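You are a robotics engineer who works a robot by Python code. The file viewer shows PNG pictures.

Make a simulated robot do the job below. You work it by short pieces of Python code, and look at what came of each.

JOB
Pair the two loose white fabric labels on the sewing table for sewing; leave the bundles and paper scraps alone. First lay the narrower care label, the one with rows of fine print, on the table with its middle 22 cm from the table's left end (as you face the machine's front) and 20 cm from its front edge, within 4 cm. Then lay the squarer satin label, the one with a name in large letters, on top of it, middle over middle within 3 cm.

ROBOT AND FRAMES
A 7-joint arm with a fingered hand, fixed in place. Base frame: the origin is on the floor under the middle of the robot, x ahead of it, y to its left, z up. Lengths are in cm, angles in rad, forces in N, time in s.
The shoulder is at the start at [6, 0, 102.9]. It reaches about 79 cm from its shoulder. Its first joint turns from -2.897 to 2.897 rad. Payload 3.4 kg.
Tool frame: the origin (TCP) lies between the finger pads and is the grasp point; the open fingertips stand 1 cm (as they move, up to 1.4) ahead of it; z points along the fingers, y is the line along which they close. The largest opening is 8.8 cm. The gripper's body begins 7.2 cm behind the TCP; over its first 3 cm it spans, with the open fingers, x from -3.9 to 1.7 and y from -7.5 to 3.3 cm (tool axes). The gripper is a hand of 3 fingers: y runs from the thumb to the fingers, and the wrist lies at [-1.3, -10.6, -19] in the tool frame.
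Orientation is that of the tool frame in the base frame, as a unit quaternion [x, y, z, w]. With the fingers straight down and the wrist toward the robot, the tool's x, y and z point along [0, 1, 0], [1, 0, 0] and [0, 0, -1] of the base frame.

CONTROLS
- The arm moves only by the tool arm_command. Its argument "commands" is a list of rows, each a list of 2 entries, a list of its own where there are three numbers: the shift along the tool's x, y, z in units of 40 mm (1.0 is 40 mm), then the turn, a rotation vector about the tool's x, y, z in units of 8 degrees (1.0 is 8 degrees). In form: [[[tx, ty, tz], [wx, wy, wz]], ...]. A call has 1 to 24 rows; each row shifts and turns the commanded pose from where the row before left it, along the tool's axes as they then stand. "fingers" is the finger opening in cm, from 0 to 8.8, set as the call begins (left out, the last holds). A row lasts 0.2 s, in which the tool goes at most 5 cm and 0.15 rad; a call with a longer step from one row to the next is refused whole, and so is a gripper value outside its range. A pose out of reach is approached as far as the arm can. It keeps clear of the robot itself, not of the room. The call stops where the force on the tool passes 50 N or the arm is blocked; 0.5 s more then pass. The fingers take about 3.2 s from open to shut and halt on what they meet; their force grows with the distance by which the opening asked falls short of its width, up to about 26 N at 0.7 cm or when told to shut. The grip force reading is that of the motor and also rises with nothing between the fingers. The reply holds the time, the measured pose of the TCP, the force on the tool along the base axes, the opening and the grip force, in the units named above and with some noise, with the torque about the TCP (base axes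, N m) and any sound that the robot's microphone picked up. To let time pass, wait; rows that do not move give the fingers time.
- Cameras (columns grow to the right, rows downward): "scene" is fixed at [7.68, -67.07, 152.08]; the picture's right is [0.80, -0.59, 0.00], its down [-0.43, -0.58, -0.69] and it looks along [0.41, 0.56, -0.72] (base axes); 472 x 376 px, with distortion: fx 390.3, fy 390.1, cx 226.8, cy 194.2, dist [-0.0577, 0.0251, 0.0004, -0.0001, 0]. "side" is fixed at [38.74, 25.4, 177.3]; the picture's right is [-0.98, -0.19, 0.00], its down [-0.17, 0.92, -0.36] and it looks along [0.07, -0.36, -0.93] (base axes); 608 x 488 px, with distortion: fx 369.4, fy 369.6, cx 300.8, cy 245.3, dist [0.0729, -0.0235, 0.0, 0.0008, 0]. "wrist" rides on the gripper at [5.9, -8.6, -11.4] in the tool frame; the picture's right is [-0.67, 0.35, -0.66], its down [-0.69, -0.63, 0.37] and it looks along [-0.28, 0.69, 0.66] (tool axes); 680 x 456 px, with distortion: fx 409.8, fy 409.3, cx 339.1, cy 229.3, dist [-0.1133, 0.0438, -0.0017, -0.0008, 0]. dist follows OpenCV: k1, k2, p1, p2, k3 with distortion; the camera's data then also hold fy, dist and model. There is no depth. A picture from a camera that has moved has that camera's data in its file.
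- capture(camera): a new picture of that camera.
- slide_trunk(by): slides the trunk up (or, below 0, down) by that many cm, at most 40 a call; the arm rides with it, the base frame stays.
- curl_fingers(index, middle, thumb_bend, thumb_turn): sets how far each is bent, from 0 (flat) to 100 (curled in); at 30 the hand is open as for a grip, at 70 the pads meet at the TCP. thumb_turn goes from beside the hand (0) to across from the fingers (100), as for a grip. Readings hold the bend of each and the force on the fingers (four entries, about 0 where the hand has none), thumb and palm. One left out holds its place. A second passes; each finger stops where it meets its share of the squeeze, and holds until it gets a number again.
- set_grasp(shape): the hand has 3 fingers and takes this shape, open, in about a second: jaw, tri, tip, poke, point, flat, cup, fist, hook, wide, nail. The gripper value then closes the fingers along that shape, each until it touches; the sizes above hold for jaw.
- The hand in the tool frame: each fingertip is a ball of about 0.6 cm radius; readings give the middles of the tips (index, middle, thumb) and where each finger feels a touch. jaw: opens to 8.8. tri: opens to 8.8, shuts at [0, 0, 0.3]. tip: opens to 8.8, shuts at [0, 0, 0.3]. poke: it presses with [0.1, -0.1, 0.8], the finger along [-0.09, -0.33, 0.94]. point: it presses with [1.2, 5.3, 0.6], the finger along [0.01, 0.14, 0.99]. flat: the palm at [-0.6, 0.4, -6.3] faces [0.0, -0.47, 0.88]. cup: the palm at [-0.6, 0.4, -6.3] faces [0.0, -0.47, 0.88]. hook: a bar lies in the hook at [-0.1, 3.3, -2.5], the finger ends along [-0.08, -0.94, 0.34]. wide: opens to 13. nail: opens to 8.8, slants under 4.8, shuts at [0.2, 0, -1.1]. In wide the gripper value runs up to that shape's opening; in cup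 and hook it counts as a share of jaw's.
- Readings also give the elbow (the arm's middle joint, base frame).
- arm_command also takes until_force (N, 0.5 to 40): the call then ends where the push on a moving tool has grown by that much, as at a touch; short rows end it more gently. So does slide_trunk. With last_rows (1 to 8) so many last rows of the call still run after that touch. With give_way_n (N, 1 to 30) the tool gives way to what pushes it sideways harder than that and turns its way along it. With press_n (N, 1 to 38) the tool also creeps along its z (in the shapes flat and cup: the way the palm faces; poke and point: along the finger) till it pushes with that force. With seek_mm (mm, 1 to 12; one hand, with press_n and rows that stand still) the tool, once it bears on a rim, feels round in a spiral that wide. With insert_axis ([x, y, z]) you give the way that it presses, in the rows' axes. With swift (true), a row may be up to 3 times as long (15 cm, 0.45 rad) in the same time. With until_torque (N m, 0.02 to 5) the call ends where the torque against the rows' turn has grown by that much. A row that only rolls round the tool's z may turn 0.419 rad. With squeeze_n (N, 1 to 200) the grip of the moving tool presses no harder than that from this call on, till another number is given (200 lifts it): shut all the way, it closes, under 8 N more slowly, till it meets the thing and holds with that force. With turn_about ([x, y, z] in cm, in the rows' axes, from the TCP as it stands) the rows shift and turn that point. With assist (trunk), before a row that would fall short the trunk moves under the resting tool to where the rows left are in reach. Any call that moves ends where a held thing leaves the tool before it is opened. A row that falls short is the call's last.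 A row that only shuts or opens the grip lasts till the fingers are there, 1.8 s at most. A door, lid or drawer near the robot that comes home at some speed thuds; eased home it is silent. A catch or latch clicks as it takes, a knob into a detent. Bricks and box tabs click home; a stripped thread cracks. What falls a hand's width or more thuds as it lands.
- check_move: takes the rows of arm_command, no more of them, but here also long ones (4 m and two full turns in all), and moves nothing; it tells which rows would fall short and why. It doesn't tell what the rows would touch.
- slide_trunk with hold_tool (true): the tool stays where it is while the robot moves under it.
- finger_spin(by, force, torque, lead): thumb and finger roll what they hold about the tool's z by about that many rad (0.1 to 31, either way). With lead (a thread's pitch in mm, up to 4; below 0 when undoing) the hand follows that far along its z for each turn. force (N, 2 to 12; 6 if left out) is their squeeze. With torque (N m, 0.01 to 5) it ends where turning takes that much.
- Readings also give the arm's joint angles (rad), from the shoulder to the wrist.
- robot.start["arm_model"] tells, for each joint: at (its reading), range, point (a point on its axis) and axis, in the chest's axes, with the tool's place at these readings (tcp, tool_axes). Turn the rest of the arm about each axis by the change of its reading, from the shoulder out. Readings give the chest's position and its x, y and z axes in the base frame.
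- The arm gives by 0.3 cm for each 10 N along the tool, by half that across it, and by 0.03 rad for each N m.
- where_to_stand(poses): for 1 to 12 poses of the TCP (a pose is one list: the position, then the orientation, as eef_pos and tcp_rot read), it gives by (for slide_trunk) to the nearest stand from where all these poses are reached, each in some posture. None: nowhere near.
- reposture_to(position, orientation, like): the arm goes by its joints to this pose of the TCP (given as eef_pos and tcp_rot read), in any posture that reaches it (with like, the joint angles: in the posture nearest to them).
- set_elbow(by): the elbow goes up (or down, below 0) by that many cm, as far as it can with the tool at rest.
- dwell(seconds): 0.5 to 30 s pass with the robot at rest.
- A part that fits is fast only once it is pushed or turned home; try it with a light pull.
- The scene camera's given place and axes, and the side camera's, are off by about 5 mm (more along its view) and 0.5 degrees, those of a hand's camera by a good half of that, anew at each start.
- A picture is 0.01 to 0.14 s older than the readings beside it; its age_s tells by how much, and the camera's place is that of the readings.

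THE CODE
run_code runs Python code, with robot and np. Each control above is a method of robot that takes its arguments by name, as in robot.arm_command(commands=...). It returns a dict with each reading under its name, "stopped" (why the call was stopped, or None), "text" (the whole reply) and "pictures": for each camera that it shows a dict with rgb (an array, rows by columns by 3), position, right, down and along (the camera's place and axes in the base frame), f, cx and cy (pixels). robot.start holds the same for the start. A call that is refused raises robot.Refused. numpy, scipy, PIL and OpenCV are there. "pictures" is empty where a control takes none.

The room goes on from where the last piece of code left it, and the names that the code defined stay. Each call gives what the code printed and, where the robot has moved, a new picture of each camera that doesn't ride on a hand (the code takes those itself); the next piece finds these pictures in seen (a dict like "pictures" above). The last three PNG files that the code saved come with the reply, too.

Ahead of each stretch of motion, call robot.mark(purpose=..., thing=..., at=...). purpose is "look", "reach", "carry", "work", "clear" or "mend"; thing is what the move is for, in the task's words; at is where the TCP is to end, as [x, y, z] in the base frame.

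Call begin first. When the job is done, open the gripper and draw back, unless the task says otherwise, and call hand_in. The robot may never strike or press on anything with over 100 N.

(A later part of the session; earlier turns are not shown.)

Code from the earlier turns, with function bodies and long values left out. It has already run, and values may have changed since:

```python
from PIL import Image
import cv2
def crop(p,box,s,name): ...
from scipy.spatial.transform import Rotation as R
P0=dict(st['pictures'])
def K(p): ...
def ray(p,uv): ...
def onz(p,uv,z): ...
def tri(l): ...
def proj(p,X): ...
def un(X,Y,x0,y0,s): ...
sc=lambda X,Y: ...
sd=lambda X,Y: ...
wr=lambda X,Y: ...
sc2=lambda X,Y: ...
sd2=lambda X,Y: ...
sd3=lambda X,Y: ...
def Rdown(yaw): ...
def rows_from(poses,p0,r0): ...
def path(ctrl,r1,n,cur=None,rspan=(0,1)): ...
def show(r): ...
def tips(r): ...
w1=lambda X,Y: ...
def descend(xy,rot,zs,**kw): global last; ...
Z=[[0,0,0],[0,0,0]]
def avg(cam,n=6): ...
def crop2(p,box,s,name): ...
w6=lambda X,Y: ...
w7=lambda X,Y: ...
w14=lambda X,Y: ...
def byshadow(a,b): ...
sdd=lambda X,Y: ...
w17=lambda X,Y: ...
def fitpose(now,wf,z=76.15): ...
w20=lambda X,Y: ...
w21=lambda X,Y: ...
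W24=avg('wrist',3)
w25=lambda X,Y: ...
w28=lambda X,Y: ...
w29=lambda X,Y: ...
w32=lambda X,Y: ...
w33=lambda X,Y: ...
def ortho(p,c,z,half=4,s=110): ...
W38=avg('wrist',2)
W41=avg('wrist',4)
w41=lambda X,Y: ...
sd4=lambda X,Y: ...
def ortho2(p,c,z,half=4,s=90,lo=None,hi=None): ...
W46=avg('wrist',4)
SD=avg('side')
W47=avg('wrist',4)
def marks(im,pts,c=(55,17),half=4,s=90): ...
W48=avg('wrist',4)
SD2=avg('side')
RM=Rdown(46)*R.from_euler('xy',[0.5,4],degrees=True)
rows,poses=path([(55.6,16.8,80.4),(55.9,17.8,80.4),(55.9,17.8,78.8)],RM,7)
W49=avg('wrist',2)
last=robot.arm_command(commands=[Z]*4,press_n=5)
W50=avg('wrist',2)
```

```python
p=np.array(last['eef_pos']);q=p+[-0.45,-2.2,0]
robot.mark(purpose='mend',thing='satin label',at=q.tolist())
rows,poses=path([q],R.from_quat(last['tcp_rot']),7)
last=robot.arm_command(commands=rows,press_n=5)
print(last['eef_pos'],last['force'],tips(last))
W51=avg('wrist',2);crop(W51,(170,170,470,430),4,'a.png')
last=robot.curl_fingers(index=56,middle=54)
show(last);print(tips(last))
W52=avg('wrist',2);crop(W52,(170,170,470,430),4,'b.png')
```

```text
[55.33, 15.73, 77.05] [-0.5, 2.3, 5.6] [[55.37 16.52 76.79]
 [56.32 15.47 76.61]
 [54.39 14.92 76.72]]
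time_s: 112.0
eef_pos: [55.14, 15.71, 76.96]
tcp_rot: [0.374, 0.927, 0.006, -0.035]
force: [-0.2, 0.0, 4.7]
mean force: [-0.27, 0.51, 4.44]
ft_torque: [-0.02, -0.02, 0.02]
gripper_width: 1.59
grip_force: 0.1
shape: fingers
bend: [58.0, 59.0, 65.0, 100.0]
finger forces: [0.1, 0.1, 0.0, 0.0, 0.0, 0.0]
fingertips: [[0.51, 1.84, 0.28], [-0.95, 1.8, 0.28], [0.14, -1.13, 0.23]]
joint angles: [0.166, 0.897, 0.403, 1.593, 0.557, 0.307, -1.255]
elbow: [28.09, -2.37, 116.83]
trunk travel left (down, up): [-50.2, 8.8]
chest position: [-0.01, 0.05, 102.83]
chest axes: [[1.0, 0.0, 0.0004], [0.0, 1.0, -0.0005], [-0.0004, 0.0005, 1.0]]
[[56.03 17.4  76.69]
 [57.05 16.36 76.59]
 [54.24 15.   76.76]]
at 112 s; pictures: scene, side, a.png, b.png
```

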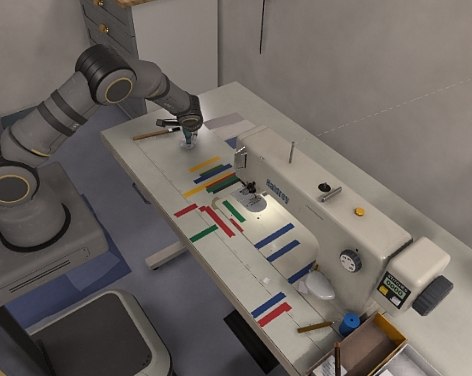

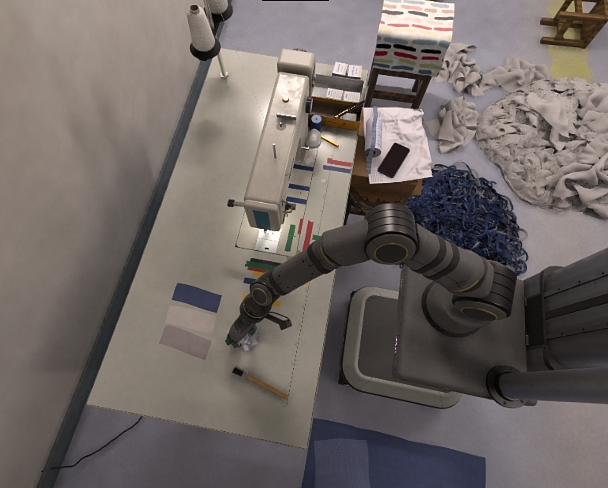

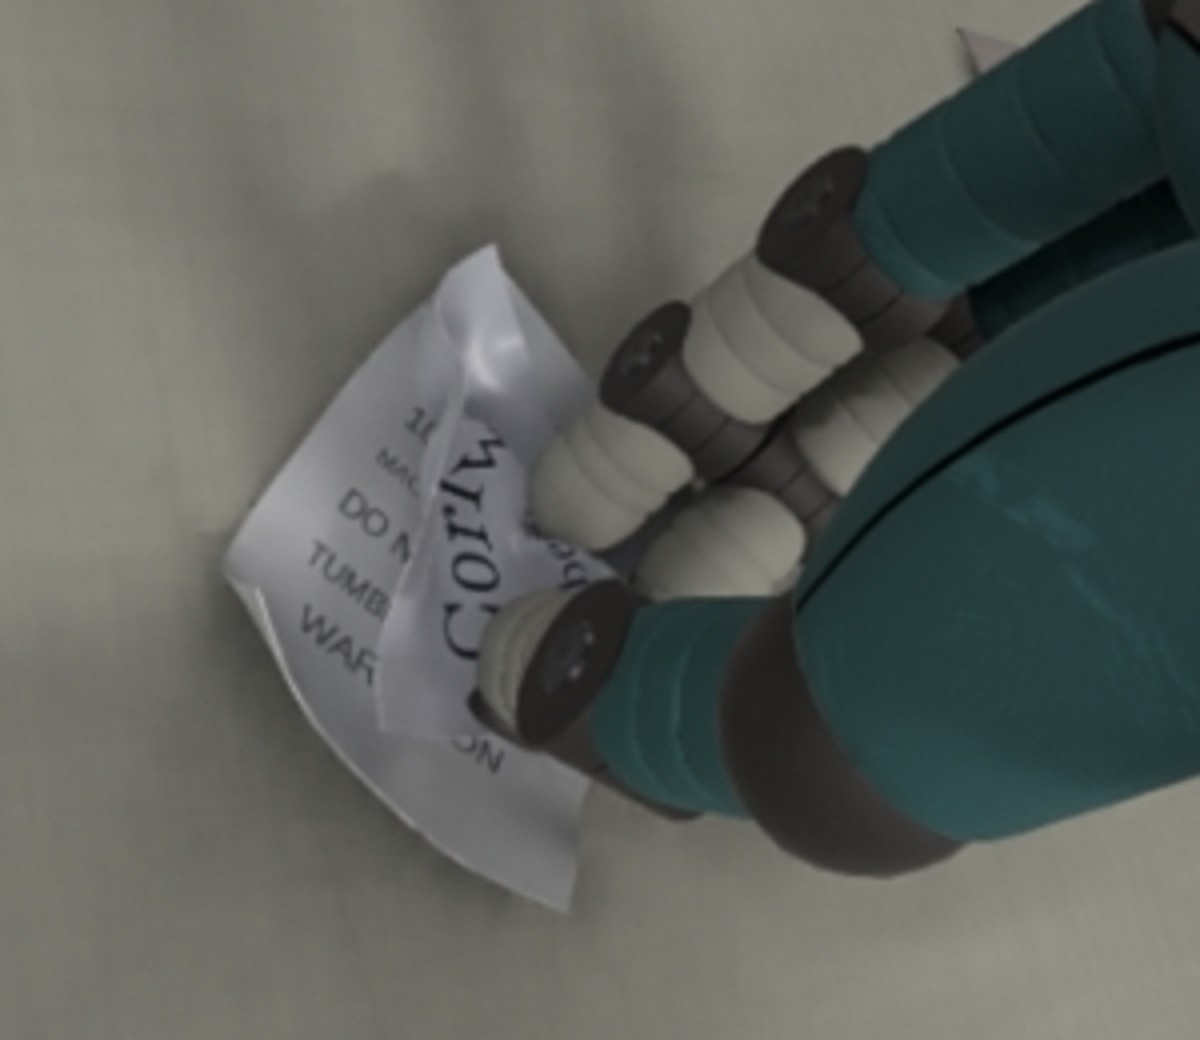

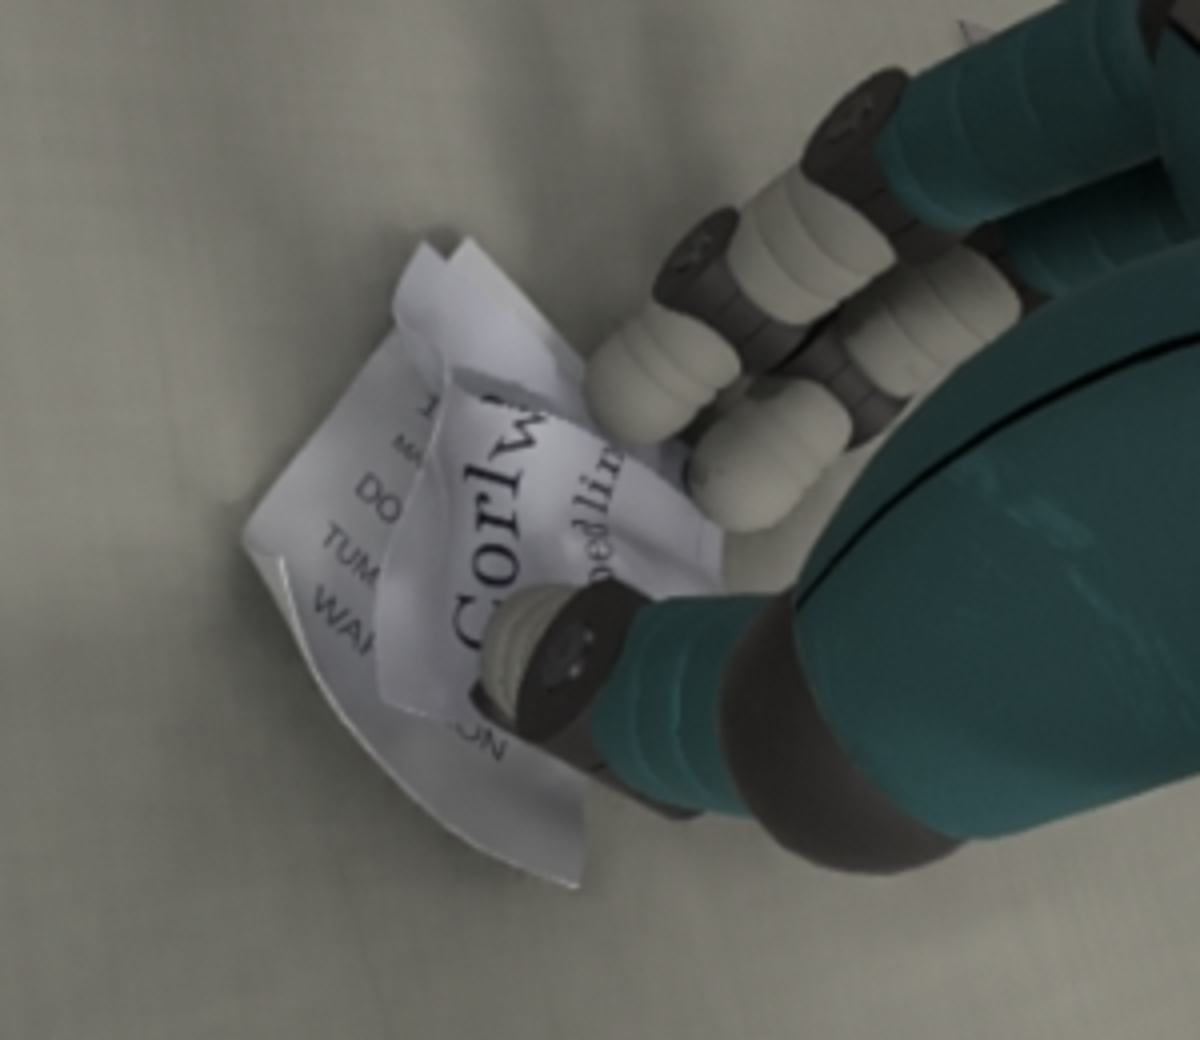

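```python
last=robot.curl_fingers(index=47,middle=45)
show(last);print(tips(last))
W53=avg('wrist',2);crop(W53,(170,170,470,430),4,'b.png')
```

```text
time_s: 113.5
eef_pos: [55.23, 15.59, 77.03]
tcp_rot: [0.374, 0.927, 0.008, -0.032]
force: [-1.8, -0.4, 5.6]
mean force: [-0.8, -0.64, 5.45]
ft_torque: [0.08, -0.16, -0.02]
gripper_width: 2.86
grip_force: 1.9
shape: fingers
bend: [47.0, 43.0, 66.0, 100.0]
finger forces: [0.1, 3.5, 0.0, 0.0, 0.0, 0.0]
fingertips: [[0.55, 3.07, 0.35], [-0.84, 3.58, 0.29], [0.03, -1.31, 0.35]]
touch: [-, [-1.32, 3.55, 1.03], -]
joint angles: [0.175, 0.895, 0.412, 1.597, 0.56, 0.3, -1.265]
elbow: [28.15, -2.32, 116.81]
trunk travel left (down, up): [-50.2, 8.8]
chest position: [-0.05, 0.06, 102.83]
chest axes: [[1.0, 0.0, 0.0006], [0.0, 1.0, -0.0003], [-0.0006, 0.0003, 1.0]]
[[56.95 18.2  76.69]
 [58.3  17.6  76.65]
 [54.28 14.68 76.69]]
at 113 s; pictures: scene, side, b.png
```

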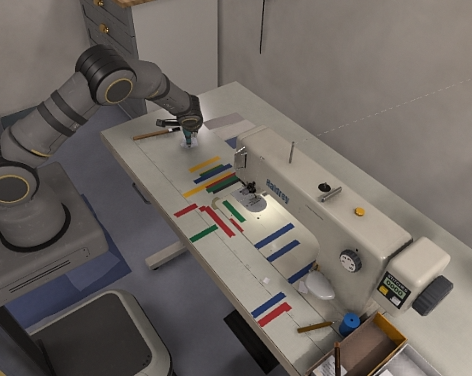

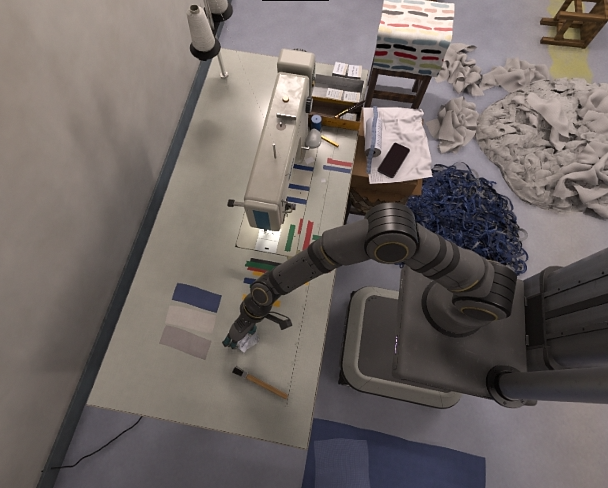

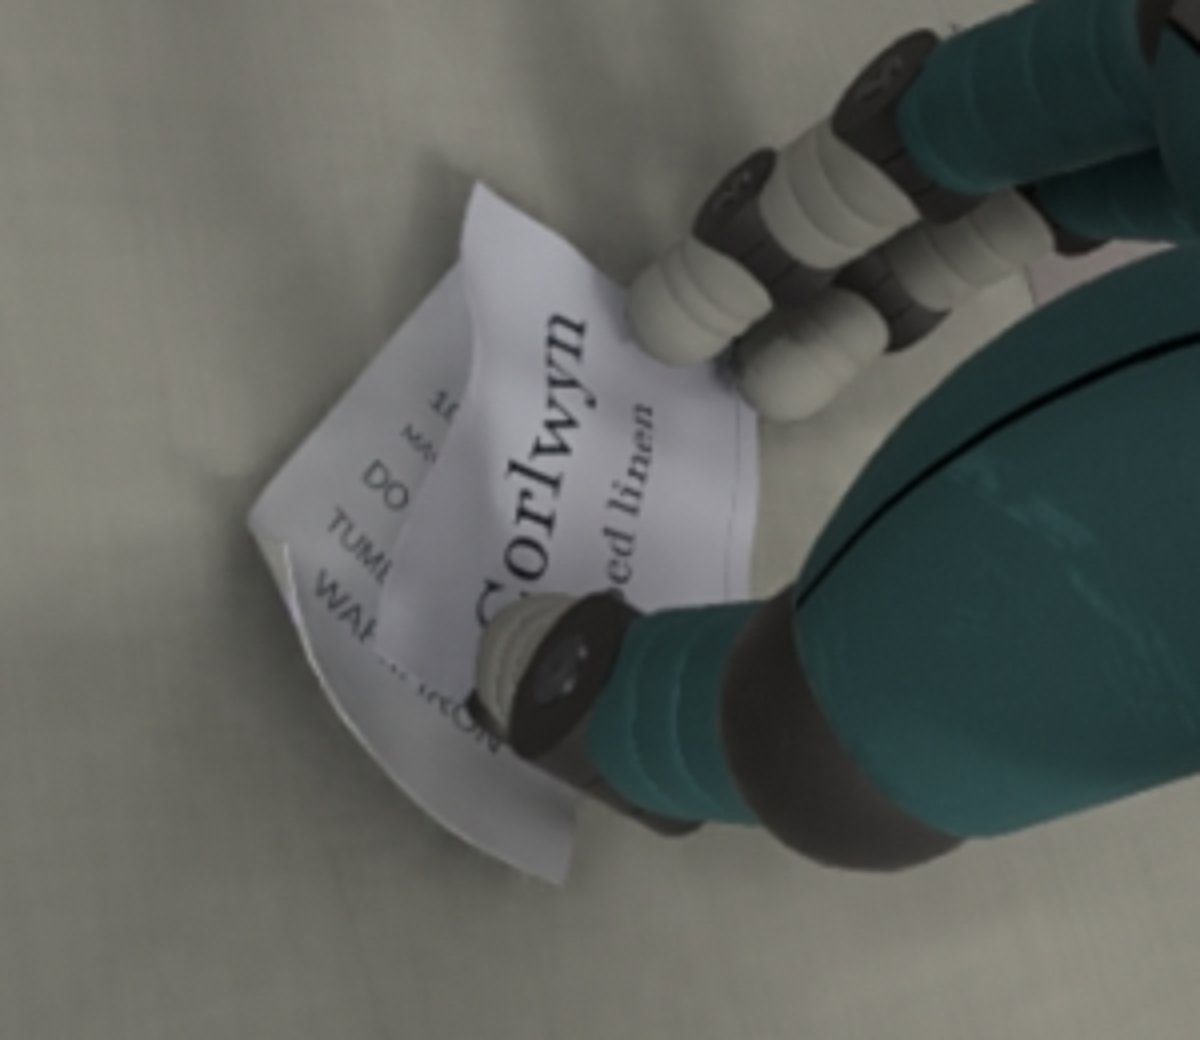

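```python
p=np.array(last['eef_pos']);q=p+[0.2,0,4.0]
robot.mark(purpose='clear',thing='satin label',at=q.tolist())
rows,poses=path([p+[0,0,2.5],q],Rdown(46),6,rspan=(0.4,1))
last=robot.arm_command(commands=rows)
show(last);print(tips(last))
W54=avg('wrist',4);crop(W54,(130,170,430,430),4,'c.png')
SD=avg('side')
Image.fromarray(np.hstack([ortho2(W54,(55,16),76.4),ortho2(SD,(55,16),76.4)])).save('a.png')
```

```text
time_s: 114.7
eef_pos: [55.26, 15.5, 79.15]
tcp_rot: [0.374, 0.927, 0.007, -0.028]
force: [-0.1, -0.1, 0.1]
ft_torque: [0.02, -0.04, -0.01]
gripper_width: 2.89
grip_force: 0.1
shape: fingers
bend: [47.0, 45.0, 66.0, 100.0]
finger forces: [0.0, 0.0, 0.0, 0.0, 0.0, 0.0]
fingertips: [[0.55, 3.07, 0.35], [-1.01, 3.25, 0.31], [0.12, -1.28, 0.29]]
joint angles: [0.166, 0.831, 0.401, 1.621, 0.555, 0.325, -1.232]
elbow: [27.08, -2.14, 117.86]
joints allow a turn about the tool's z of: [2.618, -1.222]
trunk travel left (down, up): [-50.2, 8.8]
chest position: [0.05, 0.09, 102.83]
chest axes: [[1.0, 0.0, -0.0001], [0.0, 1.0, -0.0006], [0.0001, 0.0006, 1.0]]
stopped in row 4: the held thing left the tool; the commanded pose is now the measured one
[[56.98 18.1  78.81]
 [58.23 17.15 78.76]
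 [54.27 14.67 78.88]]
at 115 s; pictures: scene, side, c.png, a.png
```

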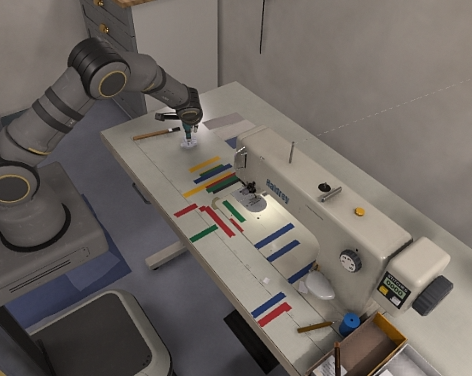

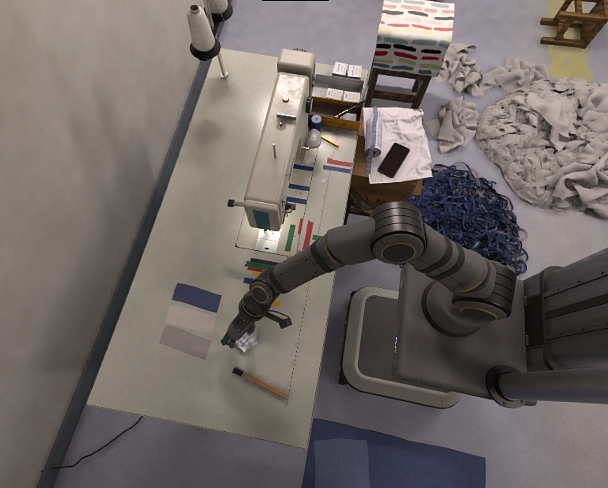

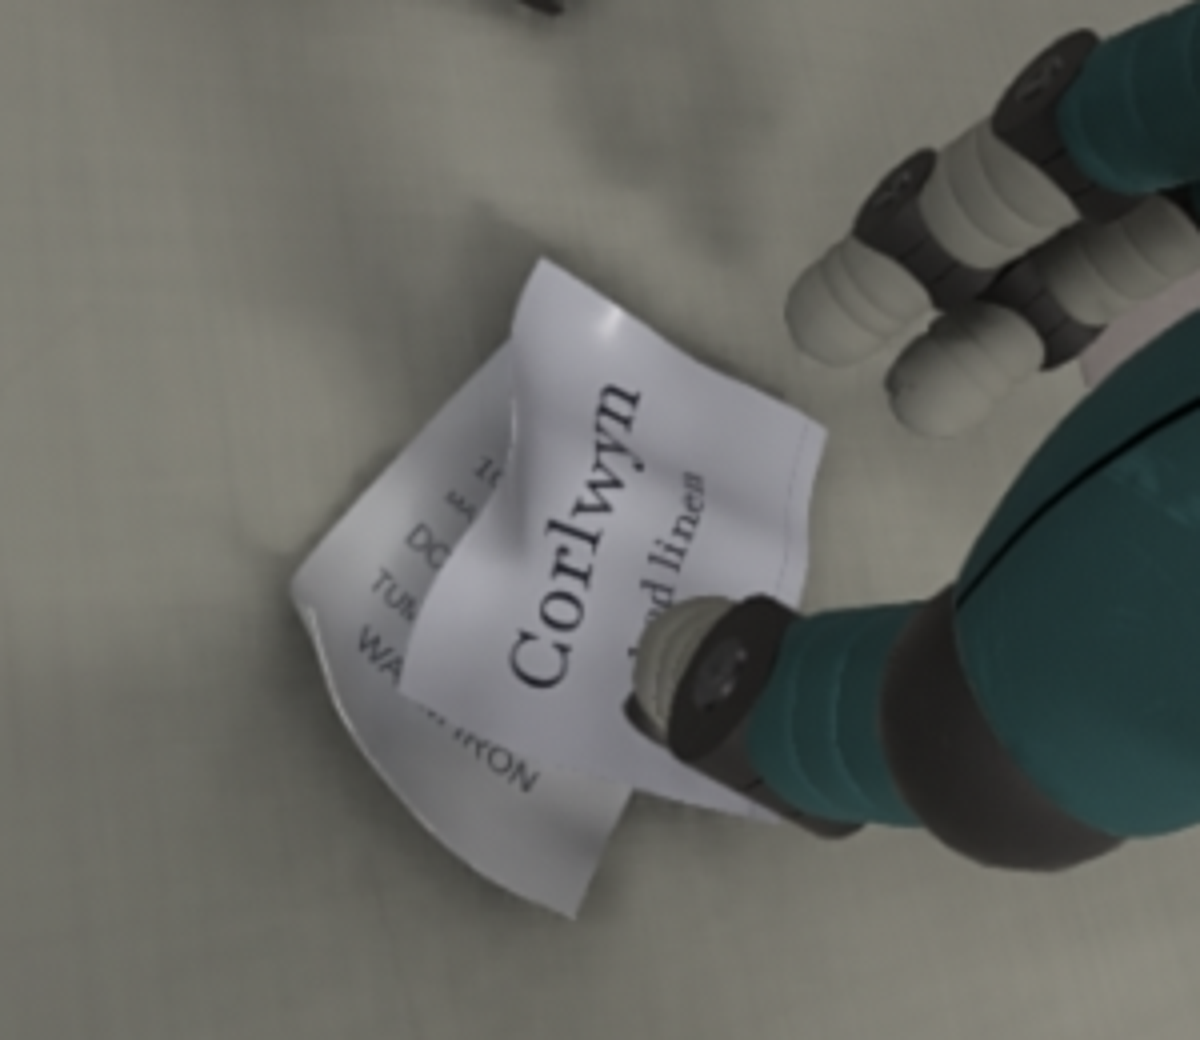

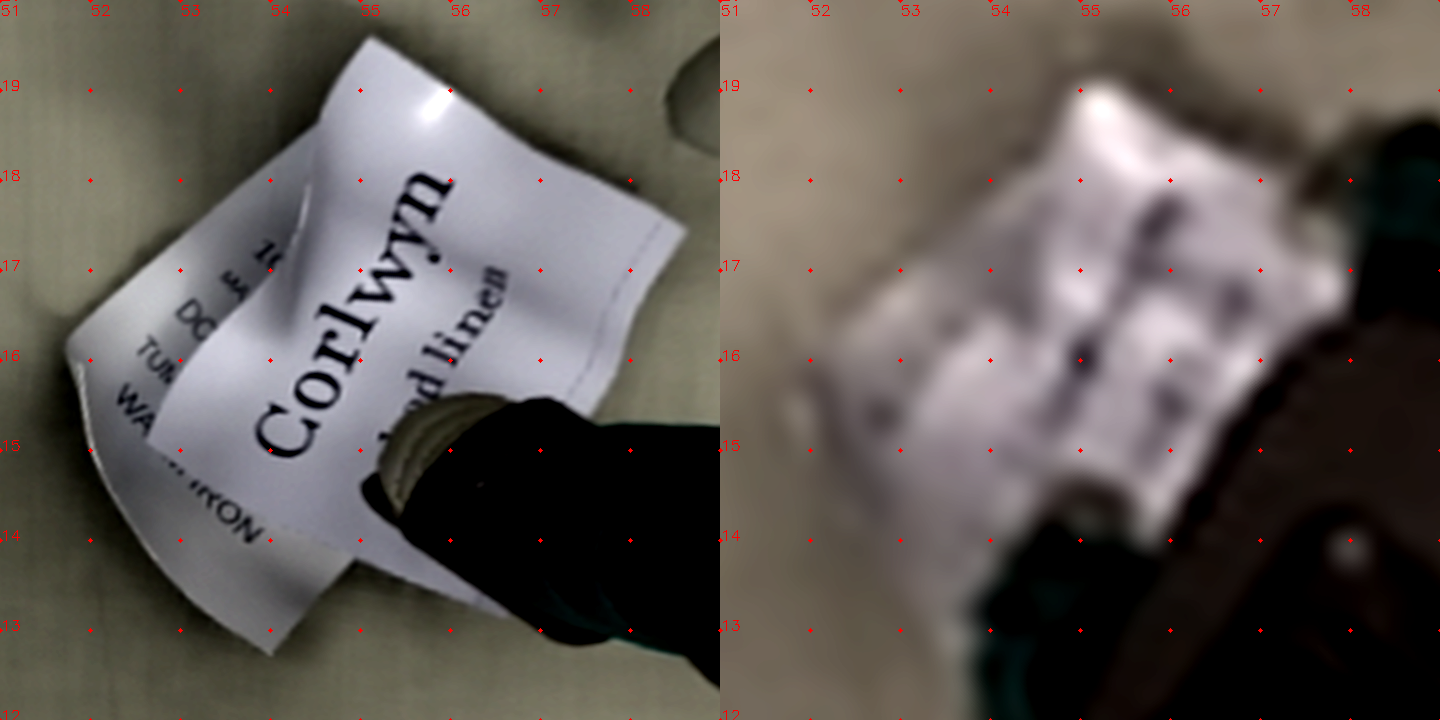

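```python
w54=lambda X,Y:(W54,un(X,Y,130,170,4))
now={'1':(484,466),'M':(457,502),'D':(419,537),'T':(381,579),'Nir':(526,777)}
for z in (76.2,76.4): print('care',fitpose(now,w54,z))
for z in (76.4,76.7): print('satin',(onz(*w54(400,690),z)+onz(*w54(827,430),z))/2)
print('curl before',tri([(W38,un(392,660,130,170,4)),(W24,un(545,877,110,170,4))]))
print('satin TR',byshadow(w54(541,256),w54(476,198)))
S=avg('scene',10);crop2(S,(168,122,210,162),22,'a.png')
```

```text
care (array([54.26, 15.75]), np.float64(41.56040028501507), [array([54.85, 18.95]), array([57.51, 16.01]), array([53.66, 12.56]), array([51.02, 15.49])], np.float64(0.07153736005211511))
care (array([54.15, 15.71]), np.float64(41.560400285015106), [array([54.74, 18.91]), array([57.4 , 15.97]), array([53.55, 12.52]), array([50.91, 15.45])], np.float64(0.0692406592829223))
satin [55.64 16.27 76.4 ]
satin [55.43 16.2  76.7 ]
curl before (array([51.87, 15.71, 77.05]), [0.1, 0.1])
satin TR (array([54.75, 19.36, 76.95]), array([0.13]))
at 115 s; pictures: a.png
```

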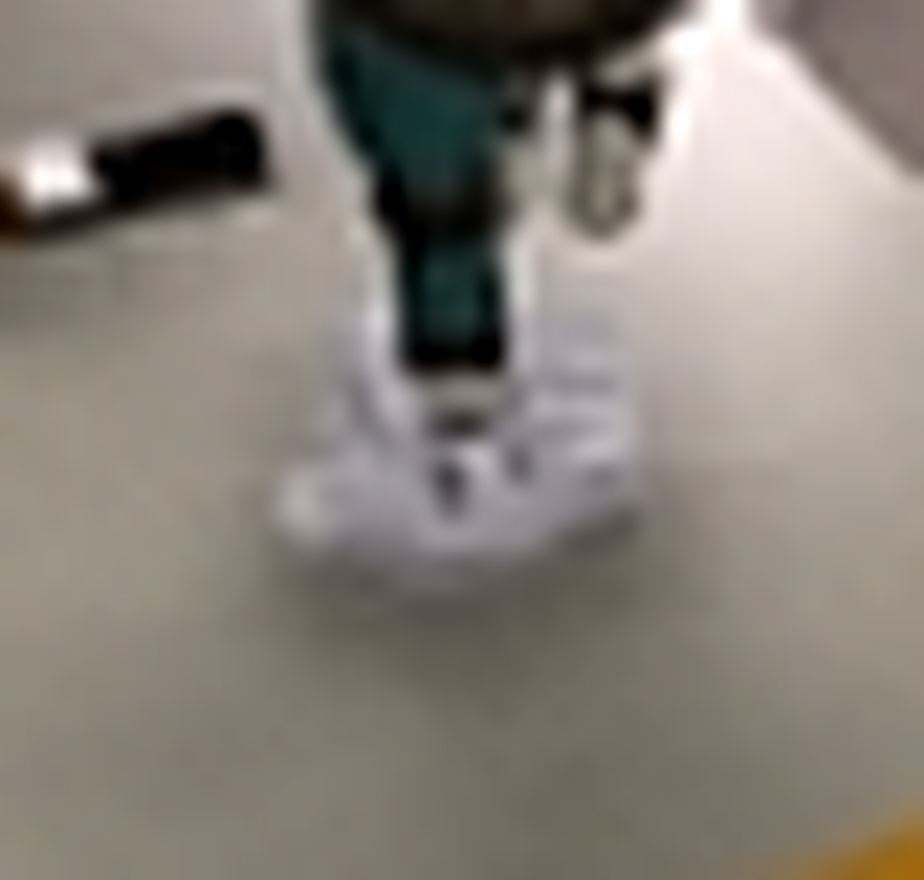

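```python
p=np.array(last['eef_pos'])
robot.mark(purpose='clear',thing='satin label',at=[45,7,95])
rows,poses=path([p+[0,0,8],(45,7,95)],Rdown(35),14)
print(robot.check_move(commands=rows)['text'])
last=robot.arm_command(commands=rows,fingers=8.8)
show(last)
W55=avg('wrist',4)
SD=avg('side');S=avg('scene')
Image.fromarray(np.hstack([ortho2(W55,(55,16),76.4),ortho2(SD,(55,16),76.4)])).save('a.png')
crop(W55,(0,0,680,456),2,'c.png')
im=np.hstack([P0['side']['rgb'][40:450,140:380],SD['rgb'][40:450,140:380]])
Image.fromarray(im).resize((im.shape[1]*3,im.shape[0]*3),Image.BICUBIC).save('b.png')
```

```text
every row is in reach
fingertips at the last pose, as now bent (base frame): [[47.3, 9.3, 94.6], [48.3, 8.2, 94.7], [43.9, 6.4, 94.7]]
time_s: 117.9
eef_pos: [45.18, 6.97, 94.93]
tcp_rot: [0.461, 0.887, 0.003, -0.002]
force: [0.2, -0.3, 0.7]
ft_torque: [-0.01, 0.03, -0.02]
gripper_width: 8.71
grip_force: 0.1
shape: jaw
bend: [33.0, 30.0, 33.0, 97.0]
finger forces: [0.0, 0.0, 0.1, 0.0, 0.1, 0.1]
fingertips: [[0.52, 4.59, 0.35], [-0.99, 4.89, 0.29], [0.09, -4.96, 0.06]]
joint angles: [0.403, 0.017, 0.398, 2.166, 0.747, 0.538, -1.19]
elbow: [9.66, -0.15, 129.04]
joints allow a turn about the tool's z of: [0.175, -2.967]
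trunk travel left (down, up): [-50.2, 8.8]
chest position: [0.0, 0.09, 102.84]
chest axes: [[1.0, 0.0, 0.0004], [0.0, 1.0, -0.0006], [-0.0004, 0.0006, 1.0]]
at 118 s; pictures: scene, side, a.png, c.png, b.png
```

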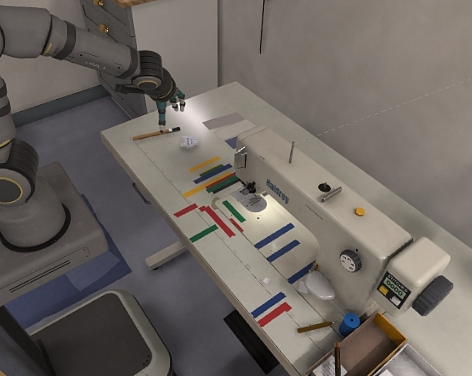

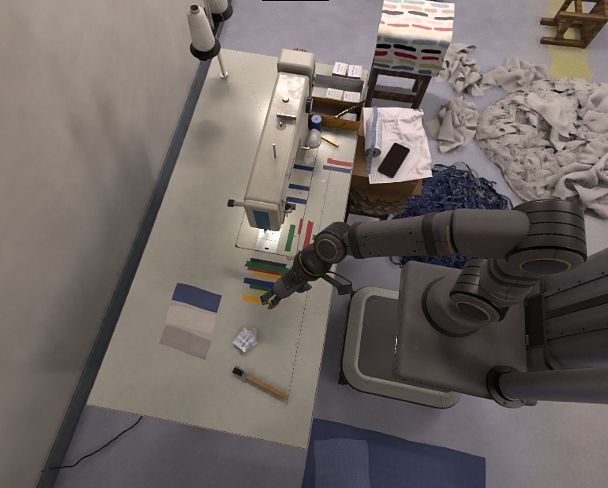

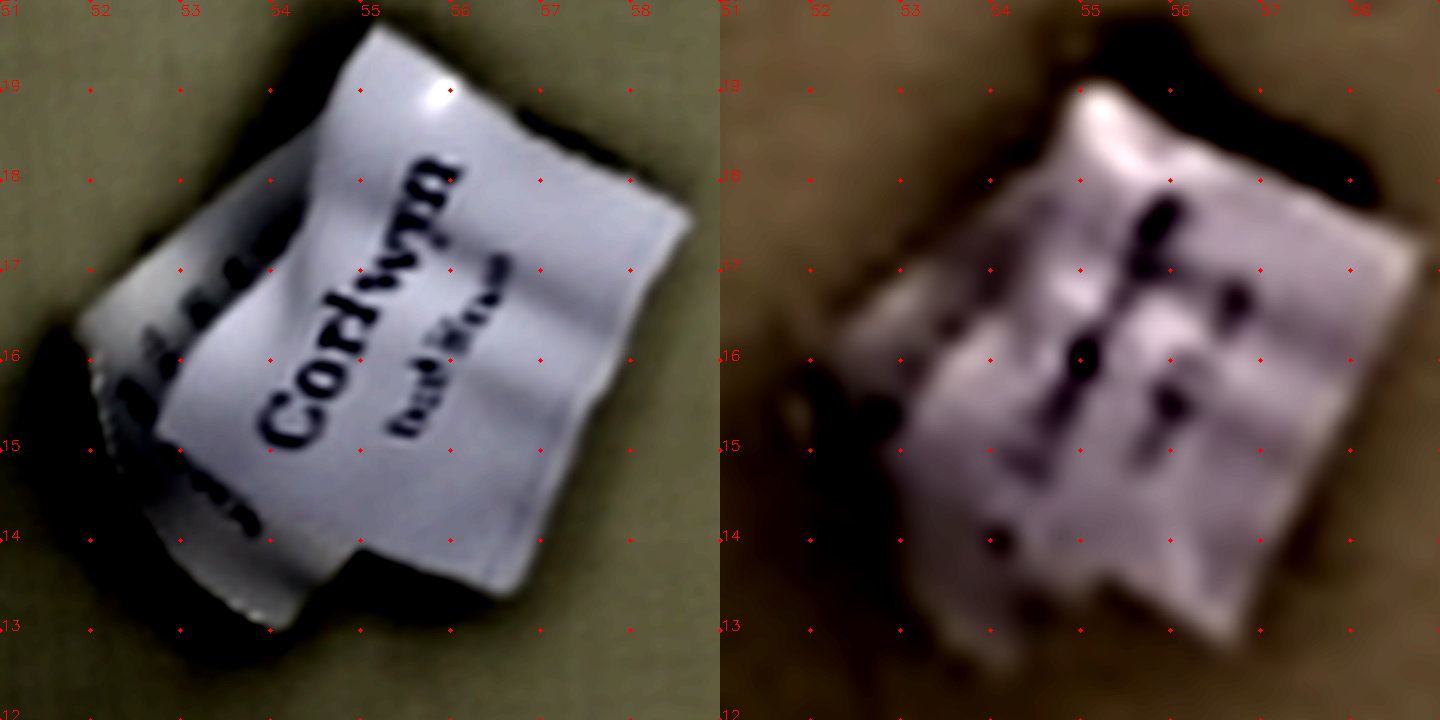

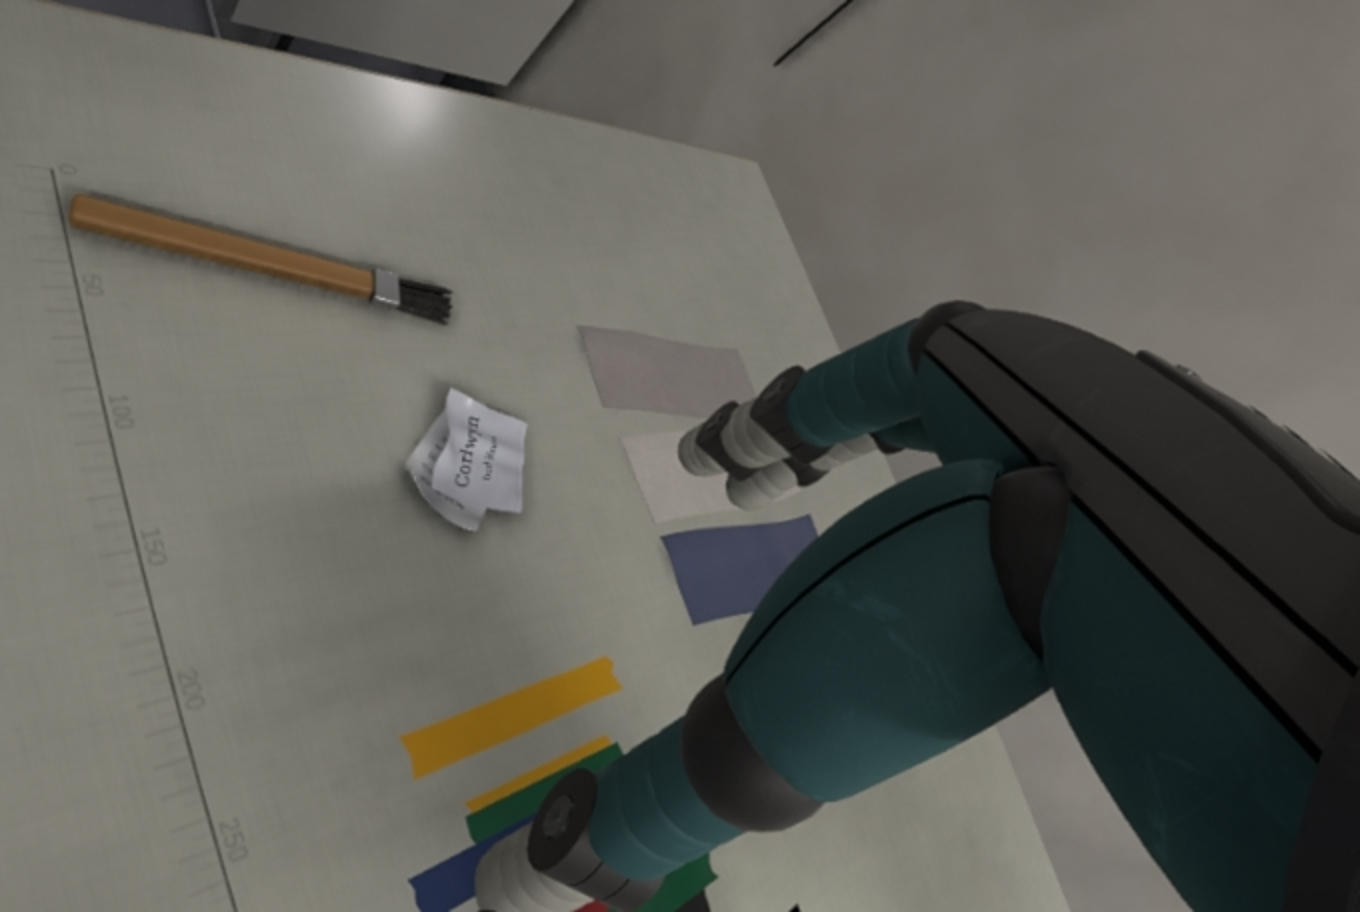

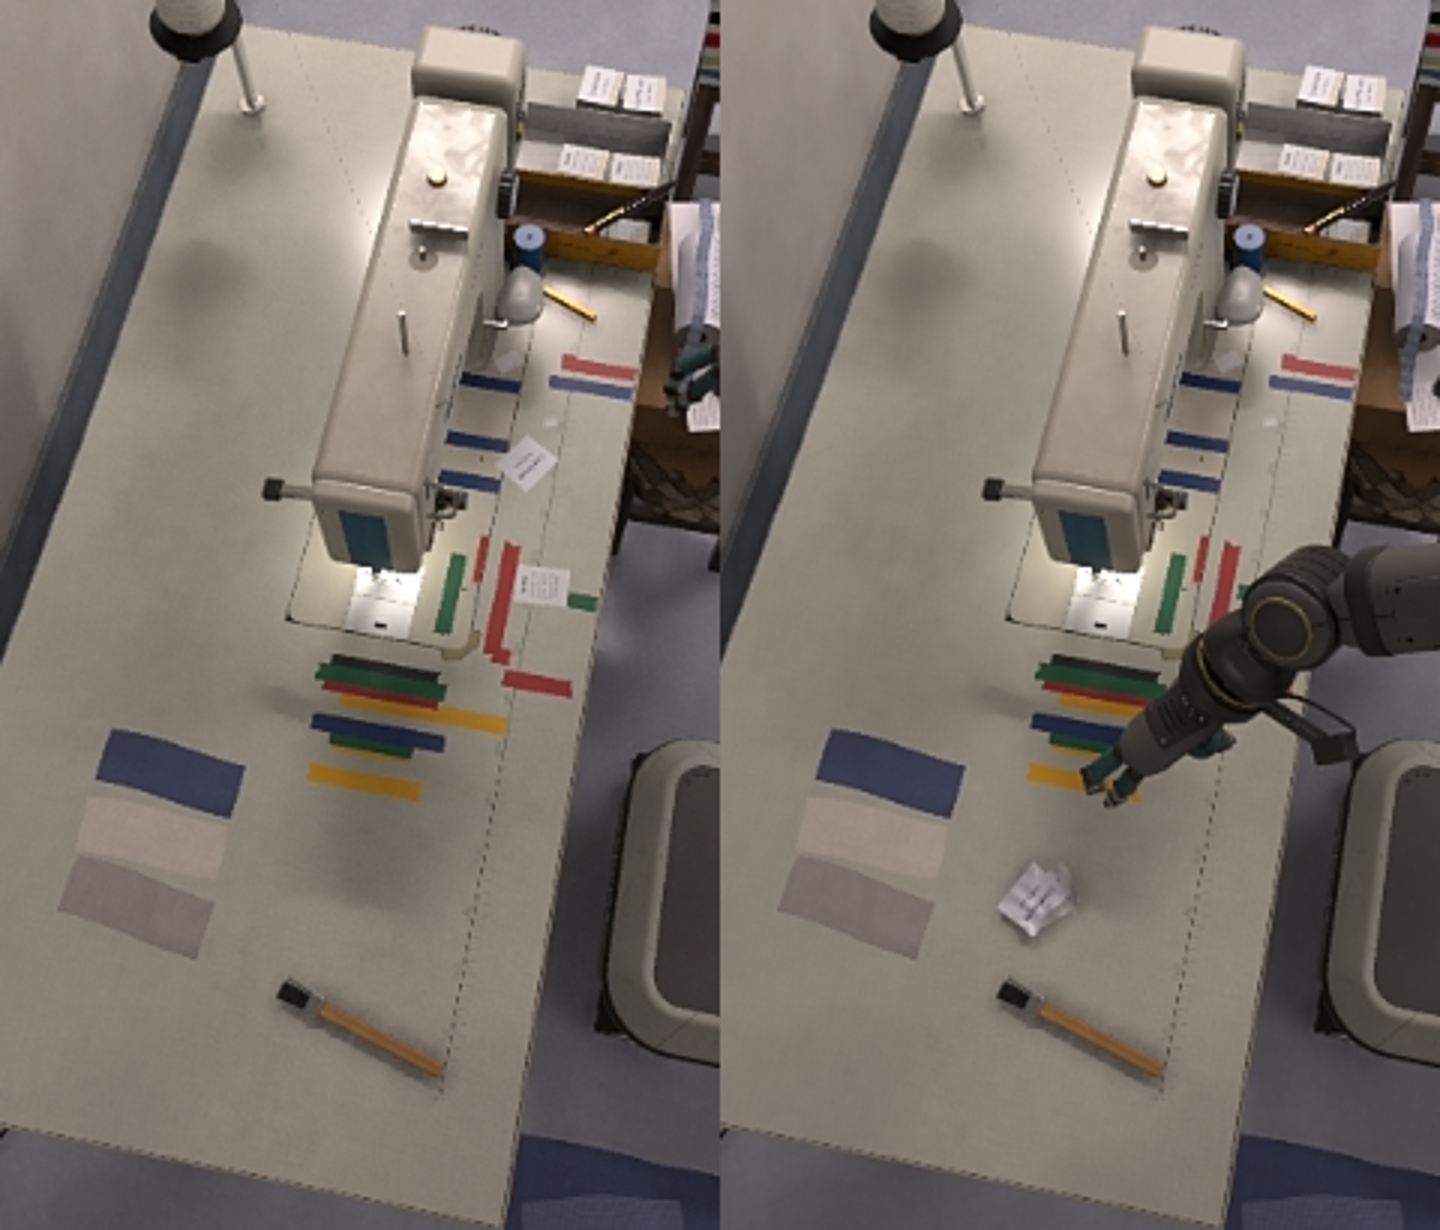

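Request:
hand_in()

```text
Handed in.
```

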